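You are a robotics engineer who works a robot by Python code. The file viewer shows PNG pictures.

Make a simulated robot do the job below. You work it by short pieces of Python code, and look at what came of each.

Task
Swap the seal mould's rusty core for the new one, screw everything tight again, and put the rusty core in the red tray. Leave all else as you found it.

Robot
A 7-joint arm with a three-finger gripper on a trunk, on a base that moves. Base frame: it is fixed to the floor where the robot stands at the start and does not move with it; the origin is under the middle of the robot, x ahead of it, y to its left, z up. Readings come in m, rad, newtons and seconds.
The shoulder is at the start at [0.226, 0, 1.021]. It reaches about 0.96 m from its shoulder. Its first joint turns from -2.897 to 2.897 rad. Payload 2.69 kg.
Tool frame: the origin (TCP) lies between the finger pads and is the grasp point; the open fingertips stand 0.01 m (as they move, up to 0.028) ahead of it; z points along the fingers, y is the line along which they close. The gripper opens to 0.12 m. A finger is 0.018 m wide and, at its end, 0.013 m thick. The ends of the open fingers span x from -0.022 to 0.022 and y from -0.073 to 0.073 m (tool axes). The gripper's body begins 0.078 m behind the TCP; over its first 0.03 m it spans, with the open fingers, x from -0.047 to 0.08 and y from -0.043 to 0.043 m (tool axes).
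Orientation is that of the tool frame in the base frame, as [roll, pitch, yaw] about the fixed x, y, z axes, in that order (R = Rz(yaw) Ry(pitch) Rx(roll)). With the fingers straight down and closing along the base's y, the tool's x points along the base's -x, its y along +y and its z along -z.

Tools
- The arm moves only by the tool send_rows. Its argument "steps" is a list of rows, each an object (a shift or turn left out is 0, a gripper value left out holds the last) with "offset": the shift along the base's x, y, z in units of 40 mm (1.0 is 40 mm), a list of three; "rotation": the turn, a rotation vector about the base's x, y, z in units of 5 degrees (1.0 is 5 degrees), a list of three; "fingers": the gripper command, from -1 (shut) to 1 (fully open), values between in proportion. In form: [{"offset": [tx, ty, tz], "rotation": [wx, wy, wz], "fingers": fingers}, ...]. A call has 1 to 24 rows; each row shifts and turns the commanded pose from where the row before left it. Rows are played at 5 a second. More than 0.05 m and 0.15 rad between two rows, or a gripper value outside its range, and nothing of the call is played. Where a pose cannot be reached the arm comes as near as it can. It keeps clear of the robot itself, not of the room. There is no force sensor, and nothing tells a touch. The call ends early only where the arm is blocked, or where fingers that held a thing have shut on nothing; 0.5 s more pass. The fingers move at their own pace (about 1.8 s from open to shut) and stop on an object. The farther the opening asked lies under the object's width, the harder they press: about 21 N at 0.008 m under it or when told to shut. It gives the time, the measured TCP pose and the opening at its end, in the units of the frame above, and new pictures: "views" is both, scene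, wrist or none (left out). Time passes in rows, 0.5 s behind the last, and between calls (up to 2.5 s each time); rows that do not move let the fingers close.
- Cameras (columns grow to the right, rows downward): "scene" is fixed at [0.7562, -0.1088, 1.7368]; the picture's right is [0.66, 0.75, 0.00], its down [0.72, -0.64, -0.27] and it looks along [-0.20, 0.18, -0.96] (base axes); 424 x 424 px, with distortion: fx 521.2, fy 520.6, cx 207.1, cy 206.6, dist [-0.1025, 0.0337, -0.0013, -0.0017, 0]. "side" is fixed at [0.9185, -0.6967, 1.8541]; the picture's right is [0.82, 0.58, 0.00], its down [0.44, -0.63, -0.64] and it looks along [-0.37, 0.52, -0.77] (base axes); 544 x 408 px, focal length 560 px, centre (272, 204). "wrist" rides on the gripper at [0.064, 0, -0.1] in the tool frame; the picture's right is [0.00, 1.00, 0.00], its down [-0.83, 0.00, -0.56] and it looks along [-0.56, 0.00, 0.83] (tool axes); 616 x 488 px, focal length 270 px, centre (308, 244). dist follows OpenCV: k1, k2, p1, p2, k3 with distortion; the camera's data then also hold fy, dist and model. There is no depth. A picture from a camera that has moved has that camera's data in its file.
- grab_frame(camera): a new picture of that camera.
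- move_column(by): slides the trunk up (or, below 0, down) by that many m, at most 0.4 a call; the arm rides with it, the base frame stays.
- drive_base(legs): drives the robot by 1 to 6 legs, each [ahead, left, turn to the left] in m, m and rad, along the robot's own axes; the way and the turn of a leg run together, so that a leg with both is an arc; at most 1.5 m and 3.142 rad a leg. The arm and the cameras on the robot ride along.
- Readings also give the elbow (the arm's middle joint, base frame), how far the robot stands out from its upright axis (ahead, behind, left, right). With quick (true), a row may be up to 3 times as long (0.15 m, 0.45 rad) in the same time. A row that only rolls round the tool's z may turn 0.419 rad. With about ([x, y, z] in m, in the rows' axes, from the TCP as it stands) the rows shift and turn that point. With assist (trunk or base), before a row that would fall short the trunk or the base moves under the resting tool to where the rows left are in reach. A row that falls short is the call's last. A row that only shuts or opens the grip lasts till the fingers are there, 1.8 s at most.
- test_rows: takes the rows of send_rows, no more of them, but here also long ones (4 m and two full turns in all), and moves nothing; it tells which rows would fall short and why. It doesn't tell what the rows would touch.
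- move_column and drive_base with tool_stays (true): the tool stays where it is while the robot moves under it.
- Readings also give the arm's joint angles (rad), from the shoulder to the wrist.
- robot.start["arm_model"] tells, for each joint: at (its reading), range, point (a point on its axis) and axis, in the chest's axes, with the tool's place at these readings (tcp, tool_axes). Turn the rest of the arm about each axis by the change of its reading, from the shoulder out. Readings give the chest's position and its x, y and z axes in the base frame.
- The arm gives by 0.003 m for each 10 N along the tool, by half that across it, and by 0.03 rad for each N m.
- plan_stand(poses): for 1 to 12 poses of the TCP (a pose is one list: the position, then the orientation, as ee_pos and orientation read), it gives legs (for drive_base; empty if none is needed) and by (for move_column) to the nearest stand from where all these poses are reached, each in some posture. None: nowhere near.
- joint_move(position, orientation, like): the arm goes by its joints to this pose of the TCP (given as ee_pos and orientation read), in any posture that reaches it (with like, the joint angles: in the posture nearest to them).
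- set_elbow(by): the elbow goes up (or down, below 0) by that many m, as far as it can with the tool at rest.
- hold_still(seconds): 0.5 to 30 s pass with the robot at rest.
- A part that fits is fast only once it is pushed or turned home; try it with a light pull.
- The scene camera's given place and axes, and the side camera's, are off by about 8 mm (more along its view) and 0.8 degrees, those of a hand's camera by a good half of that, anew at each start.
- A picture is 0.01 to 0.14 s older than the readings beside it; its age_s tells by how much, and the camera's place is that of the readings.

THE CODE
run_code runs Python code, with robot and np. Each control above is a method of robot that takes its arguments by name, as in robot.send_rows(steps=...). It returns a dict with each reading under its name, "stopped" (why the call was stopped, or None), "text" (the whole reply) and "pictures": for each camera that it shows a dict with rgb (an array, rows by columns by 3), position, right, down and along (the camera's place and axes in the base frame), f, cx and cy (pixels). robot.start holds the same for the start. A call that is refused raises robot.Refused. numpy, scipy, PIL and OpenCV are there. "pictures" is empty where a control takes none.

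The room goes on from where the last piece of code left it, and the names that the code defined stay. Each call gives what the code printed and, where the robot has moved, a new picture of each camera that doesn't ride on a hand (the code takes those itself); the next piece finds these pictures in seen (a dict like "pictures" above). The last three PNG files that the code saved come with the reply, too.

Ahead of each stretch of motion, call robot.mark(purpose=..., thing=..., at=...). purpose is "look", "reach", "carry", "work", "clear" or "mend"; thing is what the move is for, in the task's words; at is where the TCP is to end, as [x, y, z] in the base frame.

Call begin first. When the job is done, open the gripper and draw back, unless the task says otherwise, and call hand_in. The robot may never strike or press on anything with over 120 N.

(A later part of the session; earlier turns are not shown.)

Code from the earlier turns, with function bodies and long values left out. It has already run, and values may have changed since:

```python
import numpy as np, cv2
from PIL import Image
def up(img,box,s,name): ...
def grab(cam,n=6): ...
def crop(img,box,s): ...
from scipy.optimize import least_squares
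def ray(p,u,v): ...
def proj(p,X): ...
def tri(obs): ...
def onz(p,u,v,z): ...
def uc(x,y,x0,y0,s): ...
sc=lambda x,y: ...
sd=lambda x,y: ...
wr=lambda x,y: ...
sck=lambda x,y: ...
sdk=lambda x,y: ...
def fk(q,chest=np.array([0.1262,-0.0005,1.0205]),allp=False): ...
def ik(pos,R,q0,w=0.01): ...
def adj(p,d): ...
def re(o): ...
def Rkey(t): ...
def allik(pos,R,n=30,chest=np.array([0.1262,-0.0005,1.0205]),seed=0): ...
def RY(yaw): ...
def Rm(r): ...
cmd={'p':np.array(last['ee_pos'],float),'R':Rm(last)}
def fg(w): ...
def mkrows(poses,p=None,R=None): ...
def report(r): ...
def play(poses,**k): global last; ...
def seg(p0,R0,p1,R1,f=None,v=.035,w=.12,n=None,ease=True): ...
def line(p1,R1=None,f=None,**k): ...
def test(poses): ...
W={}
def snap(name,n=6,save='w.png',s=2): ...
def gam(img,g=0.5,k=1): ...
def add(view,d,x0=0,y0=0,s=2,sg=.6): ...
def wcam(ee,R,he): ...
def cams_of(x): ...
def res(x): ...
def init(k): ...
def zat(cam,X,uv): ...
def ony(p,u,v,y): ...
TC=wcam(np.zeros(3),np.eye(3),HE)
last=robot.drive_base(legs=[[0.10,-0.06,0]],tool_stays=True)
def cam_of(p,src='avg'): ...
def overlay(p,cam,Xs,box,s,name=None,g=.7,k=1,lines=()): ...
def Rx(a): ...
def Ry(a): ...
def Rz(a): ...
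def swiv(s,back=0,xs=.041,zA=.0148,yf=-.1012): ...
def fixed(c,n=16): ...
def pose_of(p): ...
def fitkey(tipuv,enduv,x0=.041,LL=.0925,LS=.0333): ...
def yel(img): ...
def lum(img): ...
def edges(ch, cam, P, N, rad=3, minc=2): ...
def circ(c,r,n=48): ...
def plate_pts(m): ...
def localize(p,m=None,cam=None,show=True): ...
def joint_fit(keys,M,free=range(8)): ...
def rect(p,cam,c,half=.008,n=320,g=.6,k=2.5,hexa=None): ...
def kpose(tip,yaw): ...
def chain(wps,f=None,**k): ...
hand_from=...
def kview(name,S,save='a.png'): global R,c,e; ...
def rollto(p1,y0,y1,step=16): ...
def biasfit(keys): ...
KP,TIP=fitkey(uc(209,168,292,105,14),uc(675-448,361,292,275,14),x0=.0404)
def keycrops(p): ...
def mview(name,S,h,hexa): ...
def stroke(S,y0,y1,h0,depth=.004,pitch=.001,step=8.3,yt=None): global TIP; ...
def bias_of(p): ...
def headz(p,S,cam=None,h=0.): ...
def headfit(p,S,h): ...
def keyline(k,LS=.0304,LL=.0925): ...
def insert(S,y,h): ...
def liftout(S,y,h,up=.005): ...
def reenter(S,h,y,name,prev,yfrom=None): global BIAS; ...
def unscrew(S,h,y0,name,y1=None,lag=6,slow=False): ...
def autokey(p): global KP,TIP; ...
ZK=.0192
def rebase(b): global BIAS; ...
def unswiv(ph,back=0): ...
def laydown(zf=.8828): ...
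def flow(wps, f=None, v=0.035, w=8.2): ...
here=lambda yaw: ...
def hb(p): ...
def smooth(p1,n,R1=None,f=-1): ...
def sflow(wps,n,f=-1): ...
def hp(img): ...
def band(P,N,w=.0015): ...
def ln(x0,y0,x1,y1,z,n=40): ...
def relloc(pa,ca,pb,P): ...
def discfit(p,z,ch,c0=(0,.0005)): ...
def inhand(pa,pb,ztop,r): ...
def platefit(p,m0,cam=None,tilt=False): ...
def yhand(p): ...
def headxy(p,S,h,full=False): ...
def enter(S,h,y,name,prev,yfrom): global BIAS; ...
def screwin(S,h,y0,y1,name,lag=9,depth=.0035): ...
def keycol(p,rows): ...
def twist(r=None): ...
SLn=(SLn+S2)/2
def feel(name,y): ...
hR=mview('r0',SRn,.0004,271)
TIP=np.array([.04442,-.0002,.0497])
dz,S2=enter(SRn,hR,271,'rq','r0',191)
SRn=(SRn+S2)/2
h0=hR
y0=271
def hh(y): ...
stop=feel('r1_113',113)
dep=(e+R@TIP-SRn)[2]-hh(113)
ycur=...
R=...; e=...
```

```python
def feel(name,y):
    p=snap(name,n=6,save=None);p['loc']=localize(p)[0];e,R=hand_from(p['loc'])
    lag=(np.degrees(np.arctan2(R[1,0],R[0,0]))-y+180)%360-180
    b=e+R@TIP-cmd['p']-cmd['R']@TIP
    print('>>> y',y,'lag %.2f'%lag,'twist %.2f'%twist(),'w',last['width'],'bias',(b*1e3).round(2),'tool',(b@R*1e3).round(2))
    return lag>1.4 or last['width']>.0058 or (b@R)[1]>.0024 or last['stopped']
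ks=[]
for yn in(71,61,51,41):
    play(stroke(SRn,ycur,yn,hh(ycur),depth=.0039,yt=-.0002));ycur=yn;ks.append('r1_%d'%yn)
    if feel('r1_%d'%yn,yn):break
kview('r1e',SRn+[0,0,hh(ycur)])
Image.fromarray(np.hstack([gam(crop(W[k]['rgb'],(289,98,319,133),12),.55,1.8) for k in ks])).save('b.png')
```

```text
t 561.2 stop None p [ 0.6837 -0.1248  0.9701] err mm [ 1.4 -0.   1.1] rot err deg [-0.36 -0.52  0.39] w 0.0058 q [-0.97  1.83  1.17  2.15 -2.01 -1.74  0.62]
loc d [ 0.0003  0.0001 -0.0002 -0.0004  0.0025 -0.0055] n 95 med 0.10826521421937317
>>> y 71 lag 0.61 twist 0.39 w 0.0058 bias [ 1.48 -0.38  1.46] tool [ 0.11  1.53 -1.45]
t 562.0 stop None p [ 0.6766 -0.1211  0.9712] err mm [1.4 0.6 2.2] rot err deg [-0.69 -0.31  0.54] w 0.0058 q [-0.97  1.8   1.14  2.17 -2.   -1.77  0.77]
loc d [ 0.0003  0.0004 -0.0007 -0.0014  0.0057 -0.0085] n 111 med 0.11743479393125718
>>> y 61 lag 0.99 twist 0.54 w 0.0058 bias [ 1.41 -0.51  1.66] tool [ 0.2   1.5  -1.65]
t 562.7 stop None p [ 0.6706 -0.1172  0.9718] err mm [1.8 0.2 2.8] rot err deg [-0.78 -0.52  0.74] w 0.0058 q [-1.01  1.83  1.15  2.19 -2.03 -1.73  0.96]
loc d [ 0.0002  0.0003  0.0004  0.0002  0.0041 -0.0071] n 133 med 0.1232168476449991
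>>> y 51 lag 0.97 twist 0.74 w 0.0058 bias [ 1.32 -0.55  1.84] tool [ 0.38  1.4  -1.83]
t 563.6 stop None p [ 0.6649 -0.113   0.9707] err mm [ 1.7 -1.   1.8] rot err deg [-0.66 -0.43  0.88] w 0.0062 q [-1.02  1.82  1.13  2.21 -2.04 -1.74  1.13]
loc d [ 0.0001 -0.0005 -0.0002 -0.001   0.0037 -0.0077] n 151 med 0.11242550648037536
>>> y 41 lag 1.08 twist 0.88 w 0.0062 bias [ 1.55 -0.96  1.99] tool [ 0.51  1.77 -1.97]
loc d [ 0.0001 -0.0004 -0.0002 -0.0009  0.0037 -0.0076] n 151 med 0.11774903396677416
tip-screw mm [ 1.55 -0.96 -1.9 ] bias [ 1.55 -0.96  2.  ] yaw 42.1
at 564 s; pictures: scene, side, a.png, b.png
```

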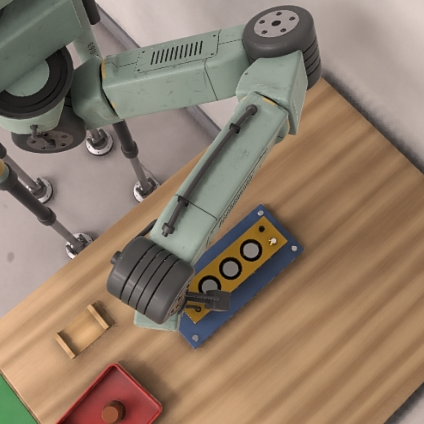

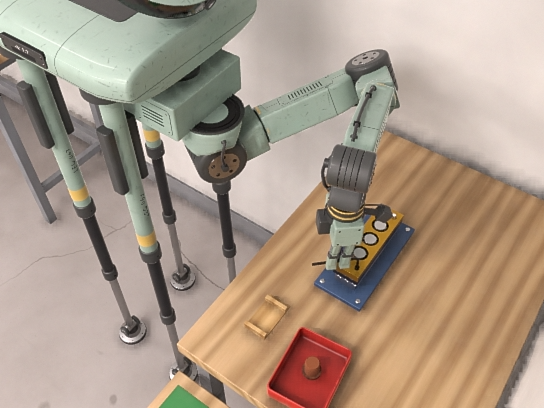

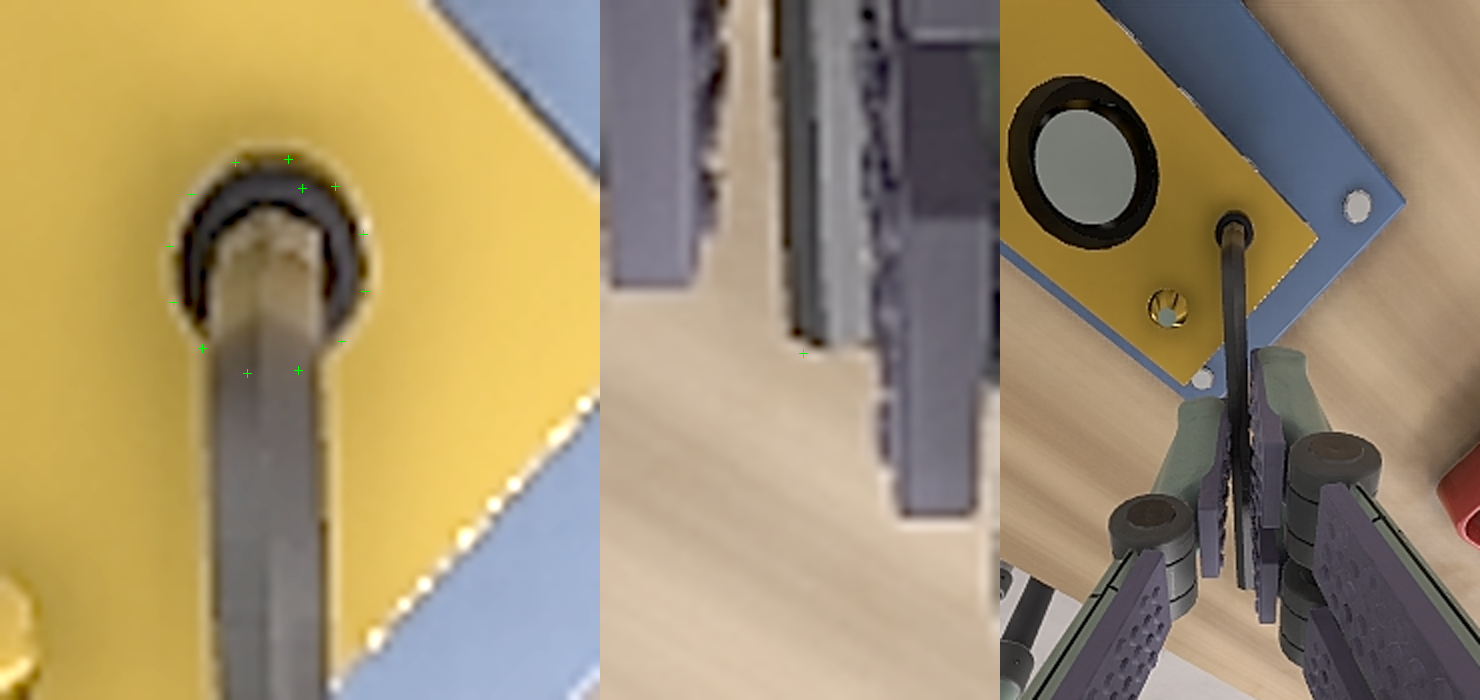

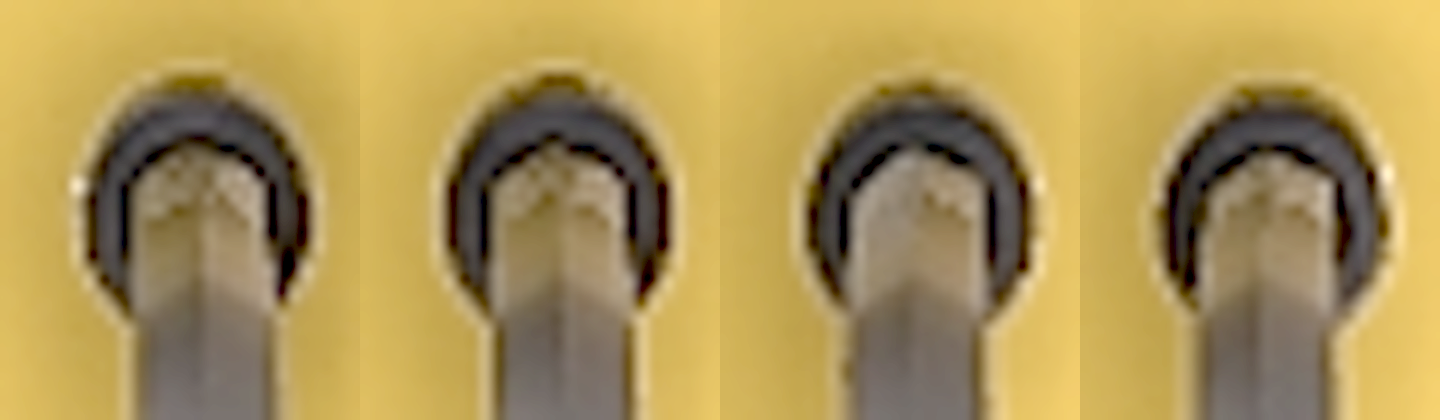

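```python
ks=[]
for yn in(34,27,20):
    play(stroke(SRn,ycur,yn,hh(ycur),depth=.0036,yt=-.0002));ycur=yn;ks.append('r1_%d'%yn)
    feel('r1_%d'%yn,yn)
    if last['width']>.0072 or twist()>1.6 or last['stopped']:break
kview('r1e',SRn+[0,0,hh(ycur)])
Image.fromarray(np.hstack([gam(crop(W[k]['rgb'],(289,98,319,133),12),.55,1.8) for k in ks])).save('b.png')
```

```text
t 564.1 stop None p [ 0.6613 -0.1077  0.9727] err mm [1.4 0.  3.5] rot err deg [-0.85 -0.24  1.01] w 0.0062 q [-1.03  1.79  1.12  2.22 -2.03 -1.77  1.24]
loc d [-0.0006  0.0001 -0.     -0.0022  0.0102 -0.0079] n 172 med 0.11493093275074294
>>> y 34 lag 1.43 twist 1.01 w 0.0062 bias [ 1.59 -1.19  1.91] tool [ 0.59  1.92 -1.89]
t 564.6 stop None p [ 0.6581 -0.1038  0.9719] err mm [ 1.  -0.7  2.7] rot err deg [-0.69 -0.1   1.08] w 0.0062 q [-1.06  1.83  1.13  2.22 -2.05 -1.73  1.39]
loc d [-0.0006 -0.0005 -0.0001 -0.0011  0.0096 -0.0079] n 205 med 0.1242286666930732
>>> y 27 lag 1.44 twist 1.08 w 0.0062 bias [ 1.47 -1.29  2.06] tool [ 0.67  1.85 -2.04]
t 565.4 stop None p [ 0.6559 -0.099   0.9715] err mm [ 1.  -0.9  2.3] rot err deg [-0.82 -0.19  1.03] w 0.0062 q [-1.06  1.8   1.11  2.23 -2.04 -1.76  1.5 ]
loc d [-0.0004 -0.0006 -0.0002 -0.0005  0.0087 -0.0072] n 222 med 0.1228051355395957
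>>> y 20 lag 1.34 twist 1.03 w 0.0062 bias [ 1.54 -1.72  2.36] tool [ 0.81  2.19 -2.33]
loc d [-0.0004 -0.0006 -0.0003 -0.0005  0.009  -0.0071] n 221 med 0.12010679637980311
tip-screw mm [ 1.55 -1.71 -1.21] bias [ 1.55 -1.71  2.39] yaw 21.4
at 565 s; pictures: scene, side, a.png, b.png
```

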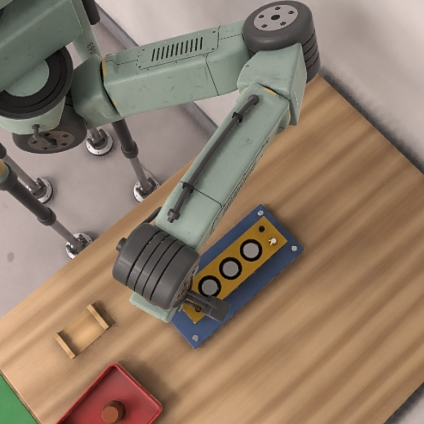

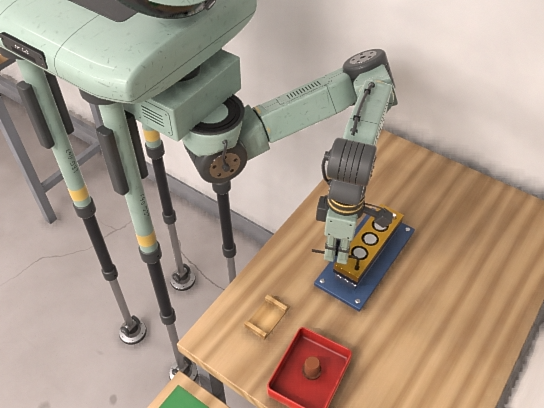

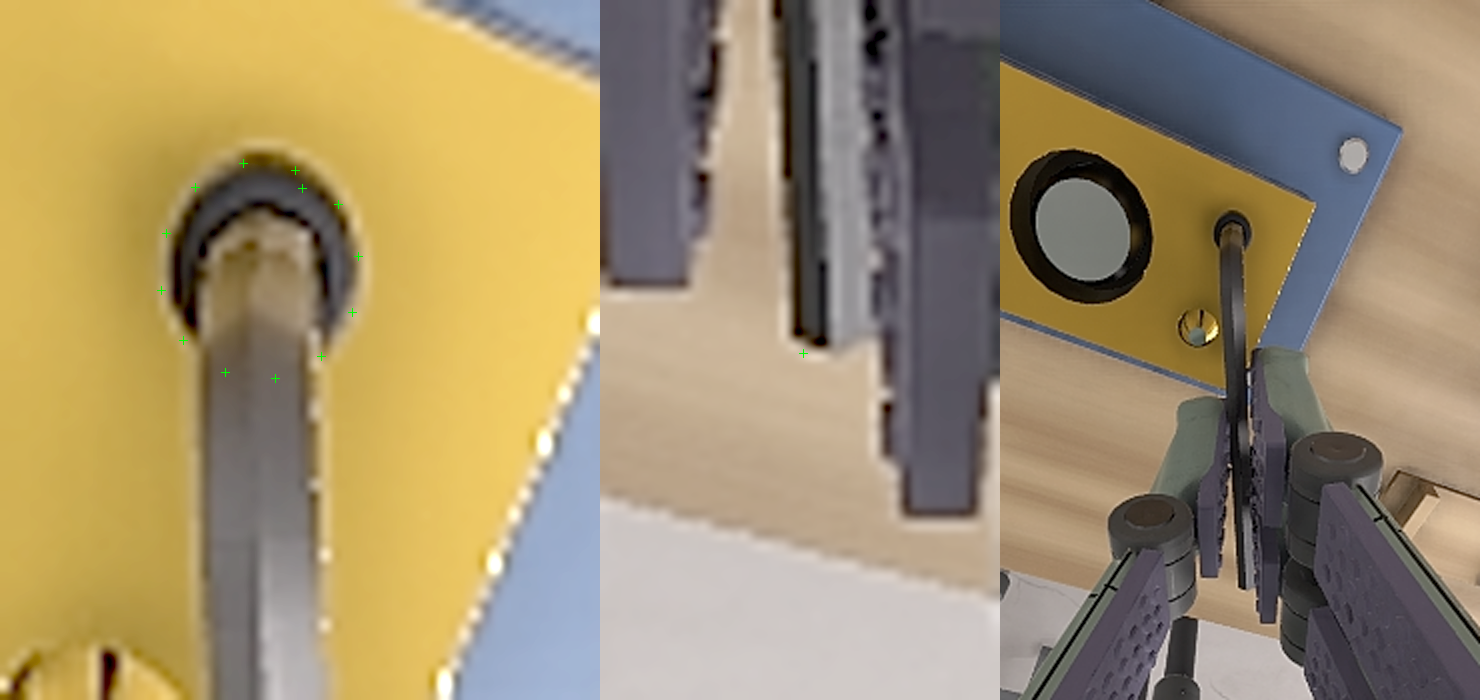

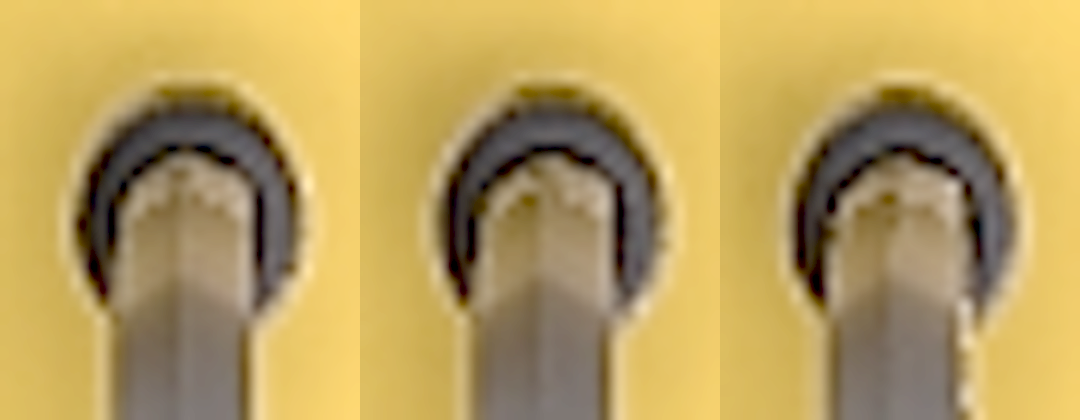

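```python
for k,g in [('r2',0),('m1',.7),('m2',1.5),('m3',2.3),('m4',3),('m5',3.8),('m6',4),('m7',4.6),('m8',4.8),('t0',4.8),('t1',4.1),('t2',3.3),('t3',2.5),('t4',1.7),('t5',.9),('r0',.5)]:
    print(k,end=' ');headz(W[k],SRn,h=g*1e-3)
for k,g in [('L0',0),('L1',.7),('L2',1.5),('L3',2.3),('L4',3),('L5',3.8),('L6',4.6),('L8',4.8),('v0',4.8),('v1',4.1),('v2',3.3),('v3',2.5),('v4',1.7),('v5',.9),('r0',0)]:
    print(k,end=' ');headz(W[k],SLn,h=g*1e-3)
for k in [k for k in W if k[0]=='L']:
    e,R=hand_from(W[k]['loc']);print(k,((e+R@TIP-SLn)@R*1e3).round(2),np.degrees(np.arctan2(R[1,0],R[0,0])).round(2))
```

```text
r2 rise 0.32 side -0.62 tan 0.17 n 36 med 0.02
m1 rise -0.02 side 0.51 tan 0.49 n 36 med 0.10
m2 rise 0.86 side 0.51 tan 0.48 n 36 med 0.11
m3 rise 1.86 side 0.53 tan 0.47 n 36 med 0.11
m4 rise 2.61 side 0.52 tan 0.48 n 36 med 0.01
m5 rise 3.35 side 0.51 tan 0.48 n 36 med 0.11
m6 rise 3.31 side 0.46 tan 0.48 n 36 med 0.06
m7 rise 4.26 side 0.47 tan 0.48 n 36 med 0.09
m8 rise 3.77 side 0.33 tan 0.49 n 36 med 0.12
t0 rise 5.24 side 0.07 tan 0.44 n 36 med 0.01
t1 rise 4.33 side 0.17 tan 0.45 n 36 med 0.12
t2 rise 3.56 side 0.06 tan 0.45 n 36 med 0.11
t3 rise 2.72 side 0.11 tan 0.45 n 36 med 0.01
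t4 rise 1.97 side 0.07 tan 0.45 n 36 med 0.10
t5 rise 1.08 side 0.12 tan 0.45 n 36 med 0.12
r0 rise 0.62 side 0.06 tan 0.44 n 36 med 0.12
L0 rise -1.57 side 0.02 tan 0.30 n 36 med 0.13
L1 rise -0.30 side -0.11 tan 0.44 n 36 med 0.00
L2 rise 0.60 side -0.11 tan 0.45 n 36 med 0.11
L3 rise 1.40 side -0.08 tan 0.45 n 36 med 0.11
L4 rise 2.22 side -0.11 tan 0.45 n 36 med 0.12
L5 rise 3.19 side -0.11 tan 0.44 n 36 med 0.00
L6 rise 4.33 side -0.56 tan 0.45 n 36 med 0.06
L8 rise 4.84 side 0.23 tan 0.17 n 36 med 0.12
v0 rise 4.69 side 0.03 tan 0.42 n 36 med 0.12
v1 rise 4.02 side 0.07 tan 0.45 n 36 med 0.00
v2 rise 3.32 side 0.01 tan 0.45 n 36 med 0.12
v3 rise 2.28 side 0.06 tan 0.46 n 36 med 0.12
v4 rise 1.62 side 0.02 tan 0.45 n 36 med 0.06
v5 rise 0.77 side 0.07 tan 0.45 n 36 med 0.01
r0 rise -0.24 side 0.03 tan 0.82 n 36 med 0.01
L0 [ 15.17 -30.75  -9.16] 34.95
La0 [ 3.41 -0.3  -2.3 ] -3.21
La1 [ 2.76 -0.17  2.95] -3.07
L1s [2.98 0.18 2.29] 141.66
L1 [ 36.84 -40.7  -11.37] 64.89
Lq20 [ 2.68  0.26 -3.28] -19.36
Lq21 [2.74 0.09 1.85] -19.3
L2s [3.23 0.33 1.57] 144.21
L2 [ 37.98 -40.91 -10.64] 60.63
Lq30 [ 2.34 -0.7  -4.51] -19.08
Lq31 [ 2.85 -0.32  0.73] -19.09
L3s [3.12 0.32 1.35] 143.96
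L3 [ 38.08 -41.24 -11.25] 60.72
Lq40 [ 3.34  1.42 -5.01] -20.34
Lq41 [ 2.96 -0.44 -0.05] -20.29
L4s [ 3.94  1.48 -0.34] 143.38
L4 [ 37.94 -40.57 -10.91] 59.68
Lq50 [ 2.32 -0.14 -6.65] -20.29
Lq51 [ 3.27 -0.43 -0.71] -20.13
L5s [ 3.59  1.05 -0.62] 143.43
L5 [ 37.19 -40.12 -10.62] 59.46
Lq60 [ 2.16  0.51 -6.45] -20.4
Lq61 [ 3.31 -0.15 -3.37] -20.23
L6s [ 3.66  1.02 -1.71] 145.17
L6 [ 37.35 -40.25 -10.66] 89.47
Lq70 [ 3.39 -1.03 -8.25] 13.56
Lq71 [ 3.16 -0.54 -2.48] 13.75
L7s [ 3.78  0.15 -2.66] 144.73
L8 [ -6.78 -24.22 -12.31] -0.27
at 565 s; pictures: none, as the robot has not moved
```

```python
ks=['i2','i3','i4','rq1','r1_113','r1_81','r1_41','r1_20']
for k in ks:
    p=W[k];r=np.array(p['right']);print(k,np.degrees(np.arctan2(r[0],-r[1])).round(2),p.get('age_s'))
Image.fromarray(np.hstack([gam(crop(W[k]['rgb'],(286,95,331,315),4),.7) for k in ks])).save('a.png')
```

```text
i2 -4.53 0.024
i3 40.29 0.032
i4 155.13 0.051
rq1 -88.79 0.044
r1_113 113.13 0.041
r1_81 81.56 0.051
r1_41 42.06 0.037
r1_20 21.31 0.029
at 565 s; pictures: a.png
```

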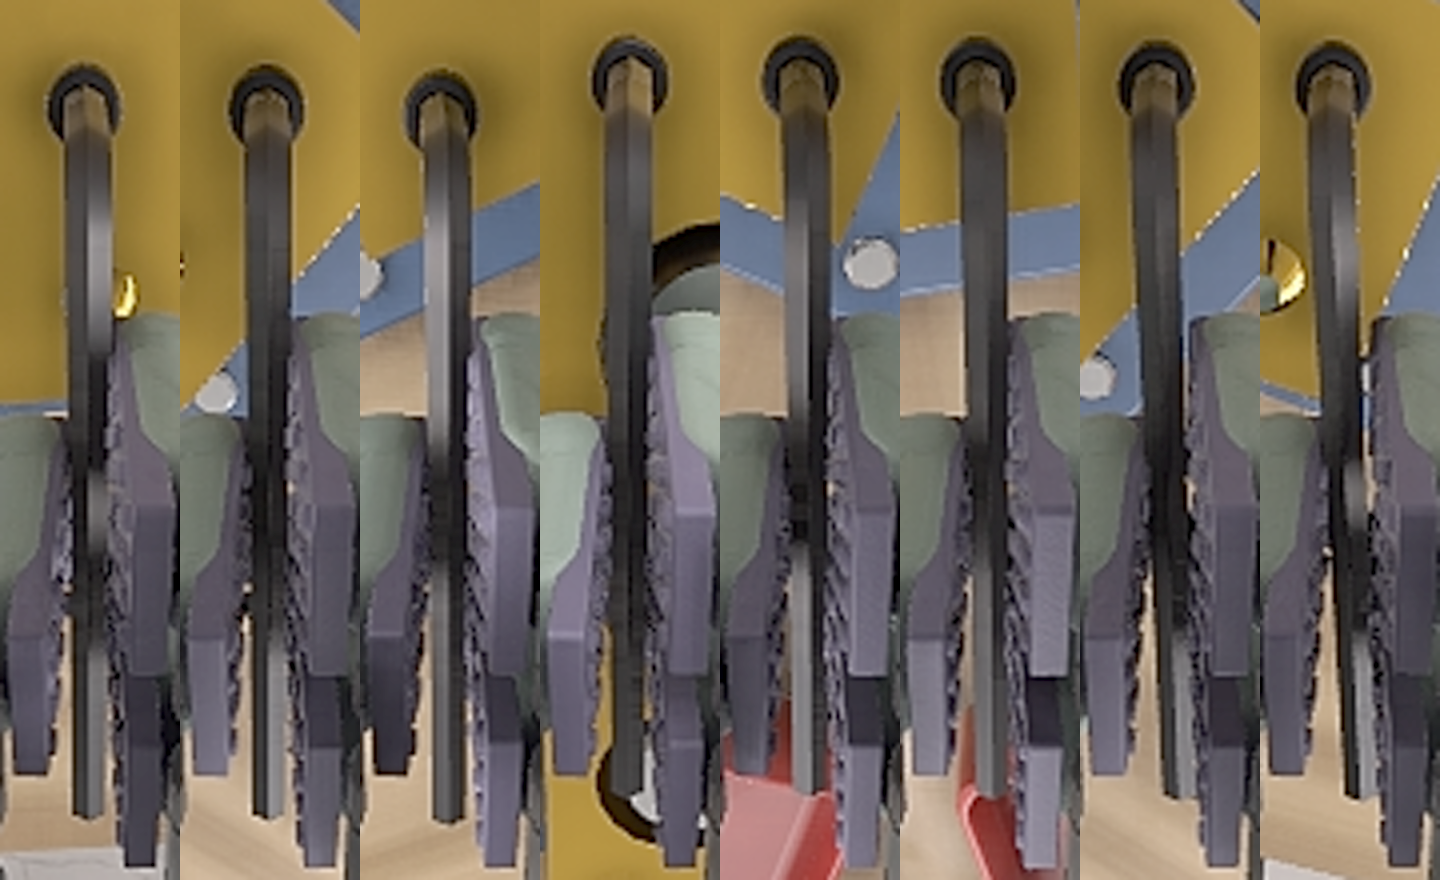

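```python
ks=[]
for yn in(12,4,-4,-12):
    play(stroke(SRn,ycur,yn,hh(ycur),depth=.0036,yt=-.0005));ycur=yn;ks.append('r1_%d'%yn)
    feel('r1_%d'%yn,yn)
    if last['width']>.0072 or twist()>1.7 or twist()<.8 or last['stopped']:break
kview('r1e',SRn+[0,0,hh(ycur)])
Image.fromarray(np.hstack([gam(crop(W[k]['rgb'],(289,98,319,133),12),.55,1.8) for k in ks])).save('b.png')
```

```text
t 566.1 stop None p [ 0.6525 -0.0941  0.9716] err mm [-0.7 -1.9  2.4] rot err deg [-0.89 -0.37  1.12] w 0.0066 q [-1.1   1.83  1.12  2.24 -2.06 -1.73  1.67]
loc d [-0.0005 -0.0008 -0.0013 -0.0005  0.0105 -0.0053] n 255 med 0.11542434387351588
>>> y 12 lag 1.40 twist 1.12 w 0.0066 bias [ 1.5  -2.56  2.41] tool [ 0.87  2.88 -2.36]
t 566.6 stop None p [ 0.6524 -0.0884  0.9725] err mm [ 0.1 -2.3  3.4] rot err deg [-0.93 -0.25  1.38] w 0.007 q [-1.1   1.79  1.1   2.24 -2.05 -1.76  1.81]
loc d [-0.0004 -0.0012 -0.0003 -0.0014  0.0125 -0.0062] n 261 med 0.12532561221780777
>>> y 4 lag 1.64 twist 1.38 w 0.007 bias [ 1.27 -2.88  2.49] tool [ 0.98  3.03 -2.44]
t 567.3 stop None p [ 0.652  -0.0827  0.9732] err mm [-0.3 -2.8  4.1] rot err deg [-1.18  0.01  1.08] w 0.0073 q [-1.14  1.83  1.12  2.24 -2.07 -1.73  1.99]
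loc d [-0.0006 -0.0009 -0.     -0.0015  0.0106 -0.0063] n 271 med 0.12442117306059647
>>> y -4 lag 1.37 twist 1.08 w 0.0073 bias [ 0.93 -3.95  2.56] tool [ 1.11  3.95 -2.49]
loc d [-0.0006 -0.0008  0.     -0.0012  0.0105 -0.0063] n 271 med 0.12484571888658216
tip-screw mm [ 0.92 -3.96 -1.03] bias [ 0.92 -3.96  2.57] yaw -2.6
at 567 s; pictures: scene, side, a.png, b.png
```

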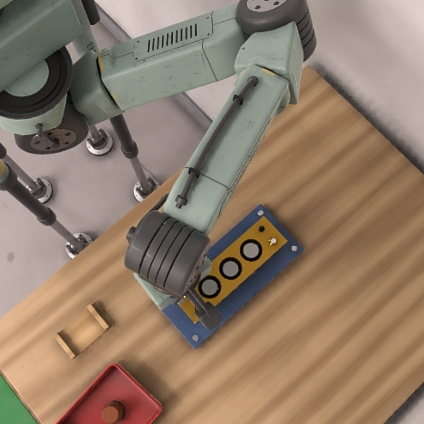

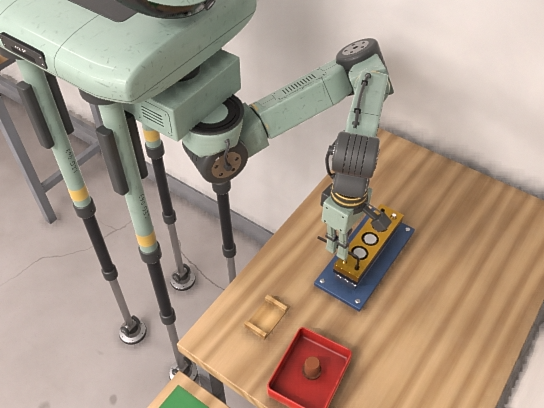

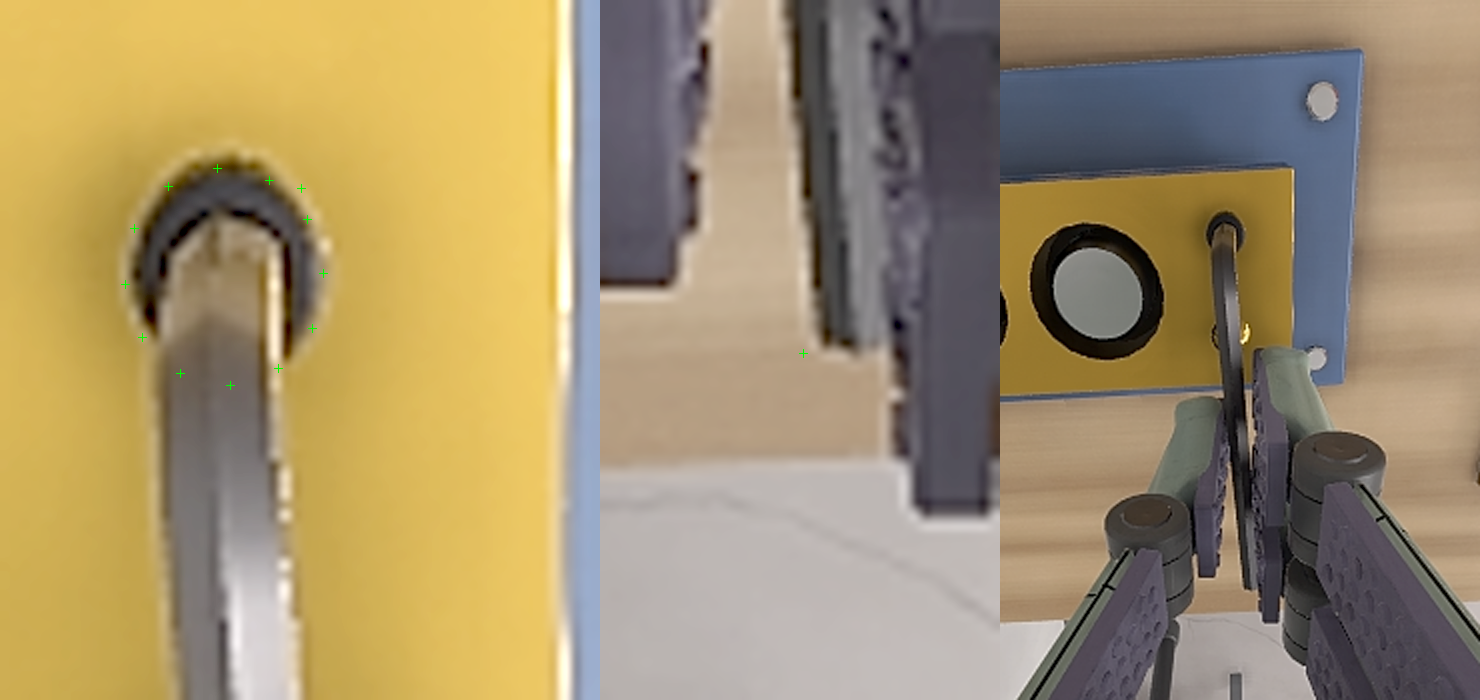

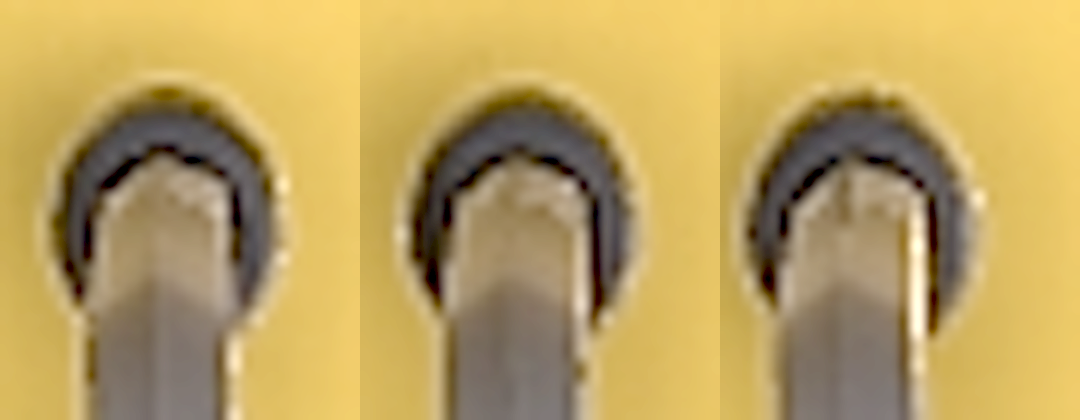

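```python
TIP=np.array([.0436,-.0003,.0508])
play([kpose(SRn+[0,0,-.0032],3),kpose(SRn+[0,0,-.003],9)]+liftout(SRn,10,-.0001,up=.007))
robot.mark(purpose='reach',thing='left screw of the seal mould',at=list(map(float,kpose(SLn+[0,0,.012],223)[0])))
if not last['stopped'] and last['width']>.004:
    play([kpose(SRn+[0,0,.016],16)])
    play(rollto(kpose(SLn+[0,0,.014],223)[0],16,143),quick=True)
    hL=mview('w0',SLn,0.,223);autokey(W['w0'])
    hR=headz(W['w0'],SRn,h=0.)
    Image.fromarray(np.hstack([rect(W['w0'],W['w0']['loc'],SRn+[0,0,hR-.0003],n=488,hexa=12),W['w0']['rgb'].astype(np.uint8)])).save('a.png')
    print(bias_of(W['w0']))
```

```text
t 568.6 stop None p [ 0.6534 -0.09    0.9821] err mm [-0.3  0.6  1.2] rot err deg [-0.19 -0.09 -0.15] w 0.0049 q [-1.13  1.89  1.12  2.22 -2.1  -1.71  1.76]
t 569.3 stop None p [ 0.6553 -0.0935  0.9916] err mm [0.5 1.5 1.6] rot err deg [-0.14 -0.04 -0.07] w 0.0049 q [-1.12  1.92  1.11  2.2  -2.13 -1.7   1.66]
t 571.5 stop None p [0.6987 0.1084 0.9891] err mm [-1.   1.4  1.1] rot err deg [-0.13 -0.12  0.12] w 0.0049 q [-1.51  1.93  1.25  1.97 -2.04 -1.7   0.09]
loc d [-0.0014 -0.0003 -0.0005  0.0001  0.0021 -0.0064] n 289 med 0.24188005886390418
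rise 0.04 side -0.04 tan 0.45 n 36 med 0.12
tipuv [307.7 108.5] end 295.15 n 13 con 24 tip [44.33 -0.22 49.96]
rise -0.29 side -0.23 tan 1.43 n 36 med 0.10
[-0.0014  0.0006  0.0012]
at 571 s; pictures: scene, side, b.png, a.png
```

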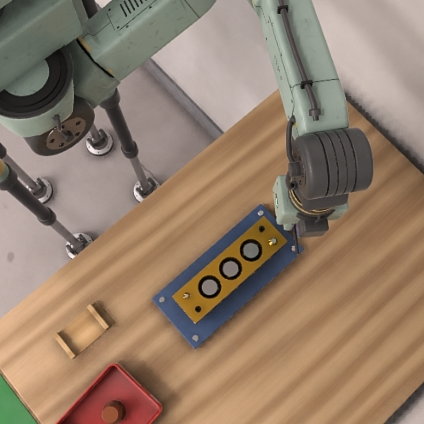

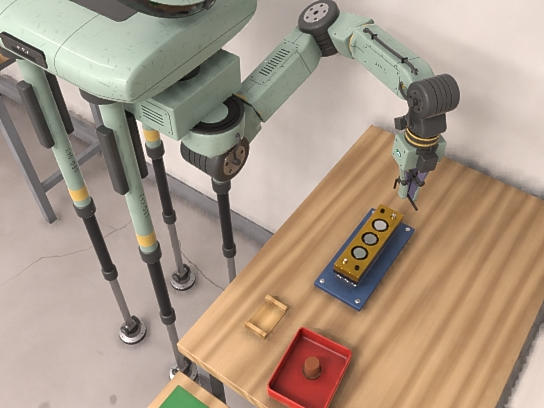

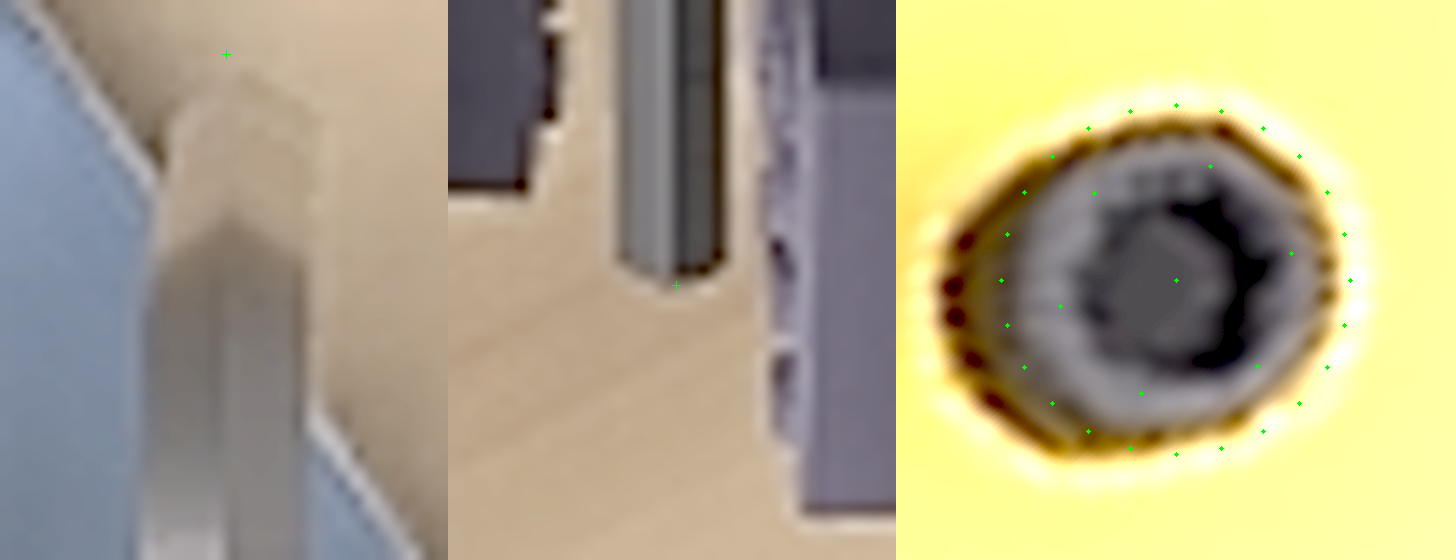

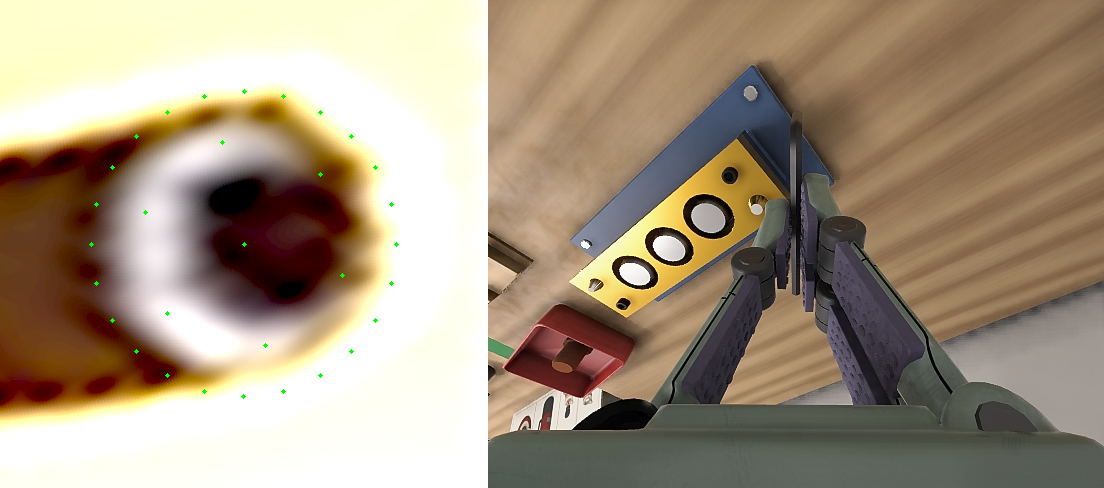

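```python
def setkey(tuv,ev):
    global KP,TIP
    def f(k):
        L,e1,e2=keyline(k);t=L[-1]+.00285*e1+[0,k[3],0];en=L[0]-.00285*e2
        return np.r_[(proj(TC,t)[0]-tuv)/.1,(proj(TC,en)[0,1]-ev)/.6,(k[1]-k[0]*np.radians(k[2])-ZK)/.0003,(k[2]-.5)/1.]
    KP=least_squares(f,KP,x_scale=[.001,.001,1,.001]).x;TIP=keyline(KP)[0][-1]+[0,KP[3],0];print(KP,TIP)
def st(im):
    im=im.astype(float);a,b=np.percentile(im,[15,99.5]);return np.clip((im-a)/(b-a)*255,0,255).astype(np.uint8)
Image.fromarray(np.hstack([st(crop(W[k]['rgb'],(296,100,322,130),18)) for k in('v5','w0','r0')])).save('a.png')
Image.fromarray(np.hstack([gam(crop(W[k]['rgb'],(286,95,331,315),5),.7) for k in('v5','w0','r0','v0','t0')])).save('b.png')
setkey(np.array([309.0,109.7]),295.2)
sd=fixed('side');e,R=hand_from(W['w0']['loc']);uv=proj(sd,e+R@TIP)[0];print(uv)
Image.fromarray(crop(sd['rgb'],(385,170,435,220),14)).save('c.png')
```

```text
[0.0439 0.0193 0.0395 0.0004] [0.0438 0.0004 0.0497]
[393.7668 187.4649]
at 571 s; pictures: a.png, b.png, c.png
```

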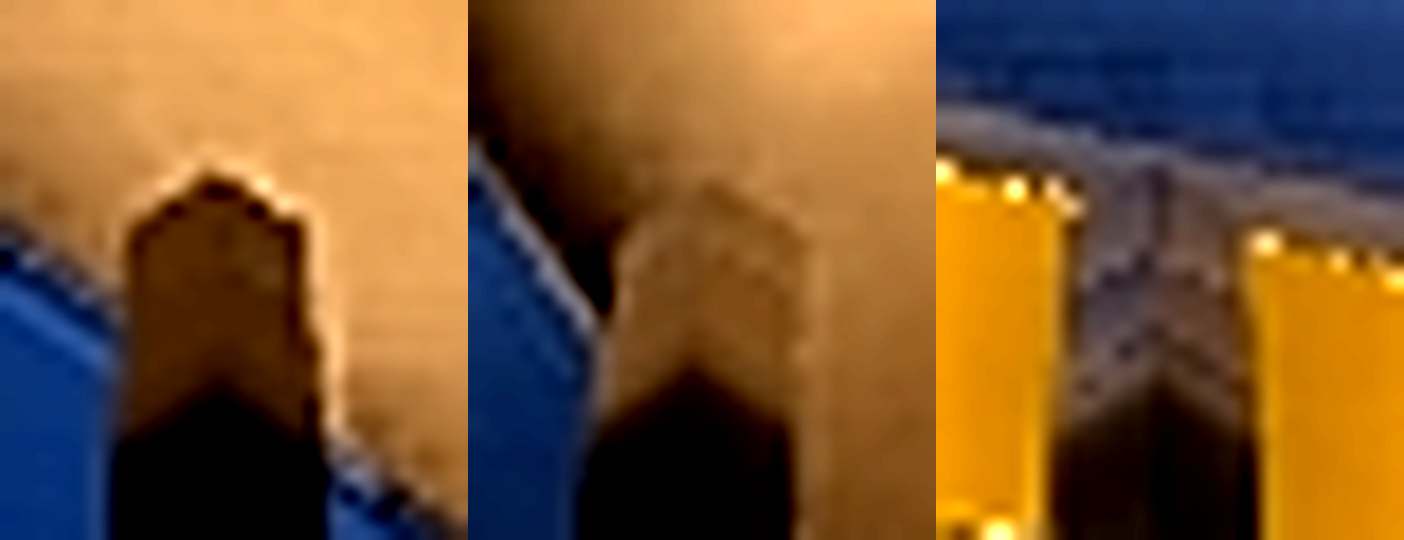

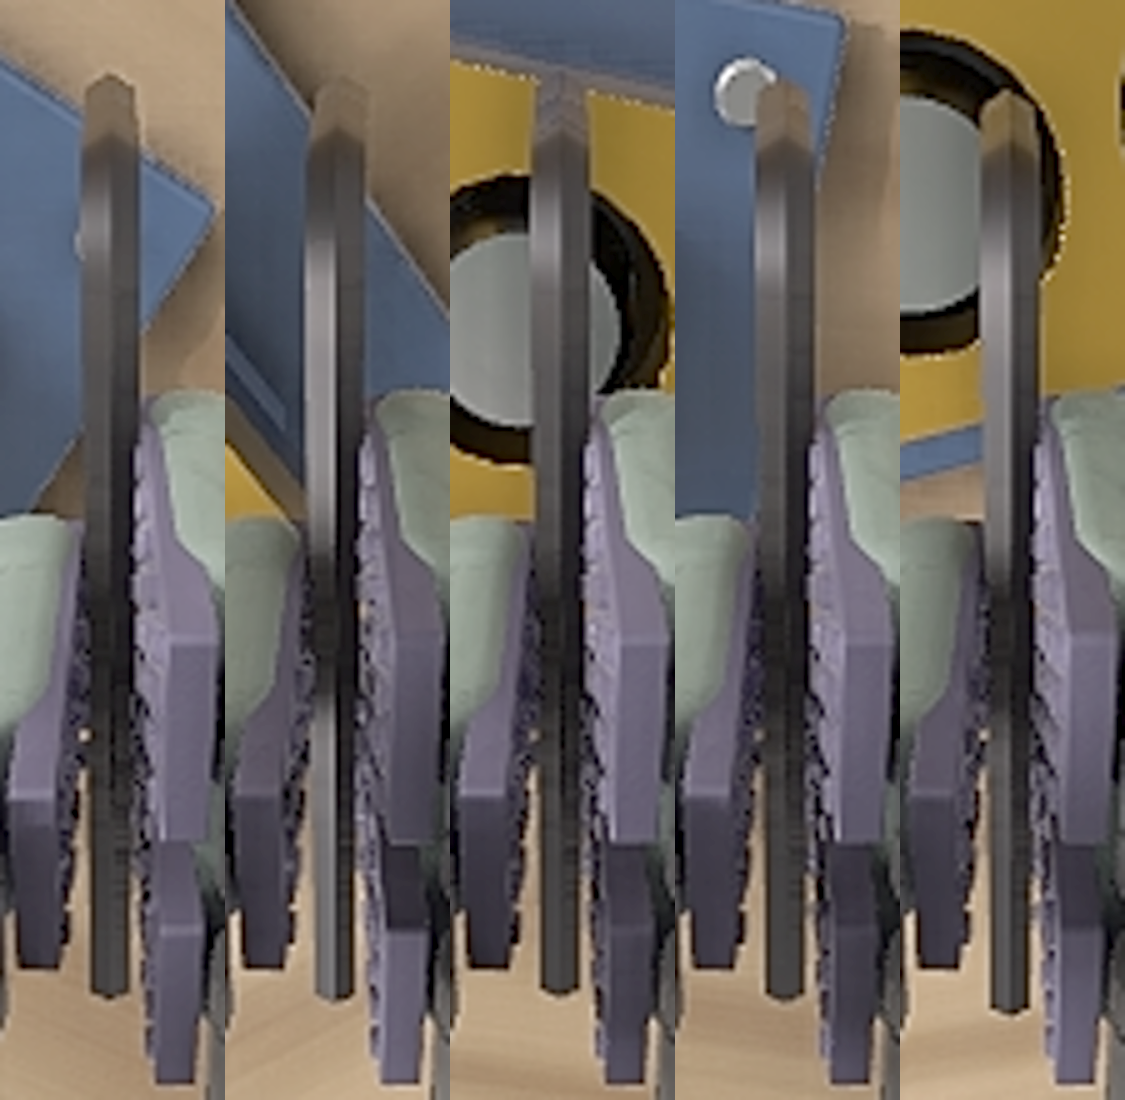

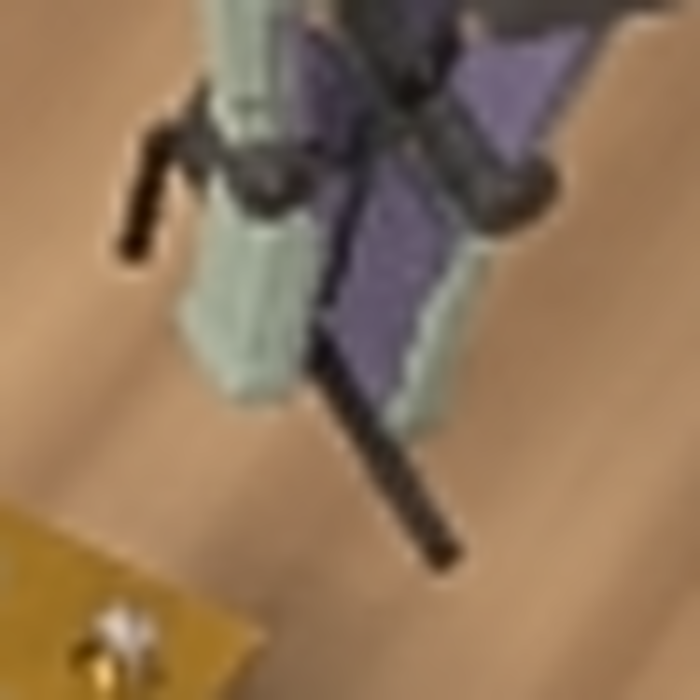

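```python
def setkey2(tuv,tilt):
    global KP,TIP
    def f(k):
        L,e1,e2=keyline(k);t=L[-1]+.00285*e1+[0,k[3],0]
        return np.r_[(proj(TC,t)[0]-tuv)/.1,(k[1]-k[0]*np.radians(k[2])-ZK)/.0003,(k[2]-tilt)/.1]
    KP=least_squares(f,KP,x_scale=[.001,.001,1,.001]).x;TIP=keyline(KP)[0][-1]+[0,KP[3],0]
    L,e1,e2=keyline(KP);print(KP,TIP*1e3,'end',proj(TC,L[0]-.00285*e2))
setkey2(np.array([308.9,109.5]),1.7)
robot.mark(purpose='work',thing='left screw of the seal mould',at=list(map(float,kpose(SLn+[0,0,-.0035],221)[0])))
dz,S2=enter(SLn,0.,221,'wq','w0',143)
print(dz,S2-SLn)
```

```text
[0.0447 0.0205 1.7    0.0004] [43.7575  0.3675 50.9117] end [[307.8335 296.234 ]]
t 573.3 stop None p [0.7008 0.1067 0.9754] err mm [-0.5  1.2 -0.7] rot err deg [0.2  0.25 0.  ] w 0.0049 q [-1.48  1.91  1.26  1.98 -2.   -1.71 -1.29]
loc d [-0.0004  0.0002 -0.0008 -0.0002  0.0007 -0.004 ] n 153 med 0.11701203832504455
tip-screw mm [0.59 0.85 1.9 ] bias [ 0.59  0.85 -0.1 ] yaw -138.7
head off [ 0.   -0.05  4.75]
t 574.3 stop None p [0.7018 0.1064 0.972 ] err mm [0.5 1.  1.1] rot err deg [ 0.28  0.17 -0.06] w 0.0049 q [-1.49  1.9   1.27  1.99 -2.   -1.7  -1.3 ]
loc d [-0.0003 -0.0008 -0.0008  0.0017  0.0016 -0.0018] n 153 med 0.11632273189605691
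tip-screw mm [-0.02  0.09 -3.21] bias [-0.02  0.09 -0.01] yaw -138.9
dz -0.013456108496401331
-1.3456108496401331e-05 [ 0.     -0.0001  0.    ]
at 574 s; pictures: scene, side, a.png, c.png
```

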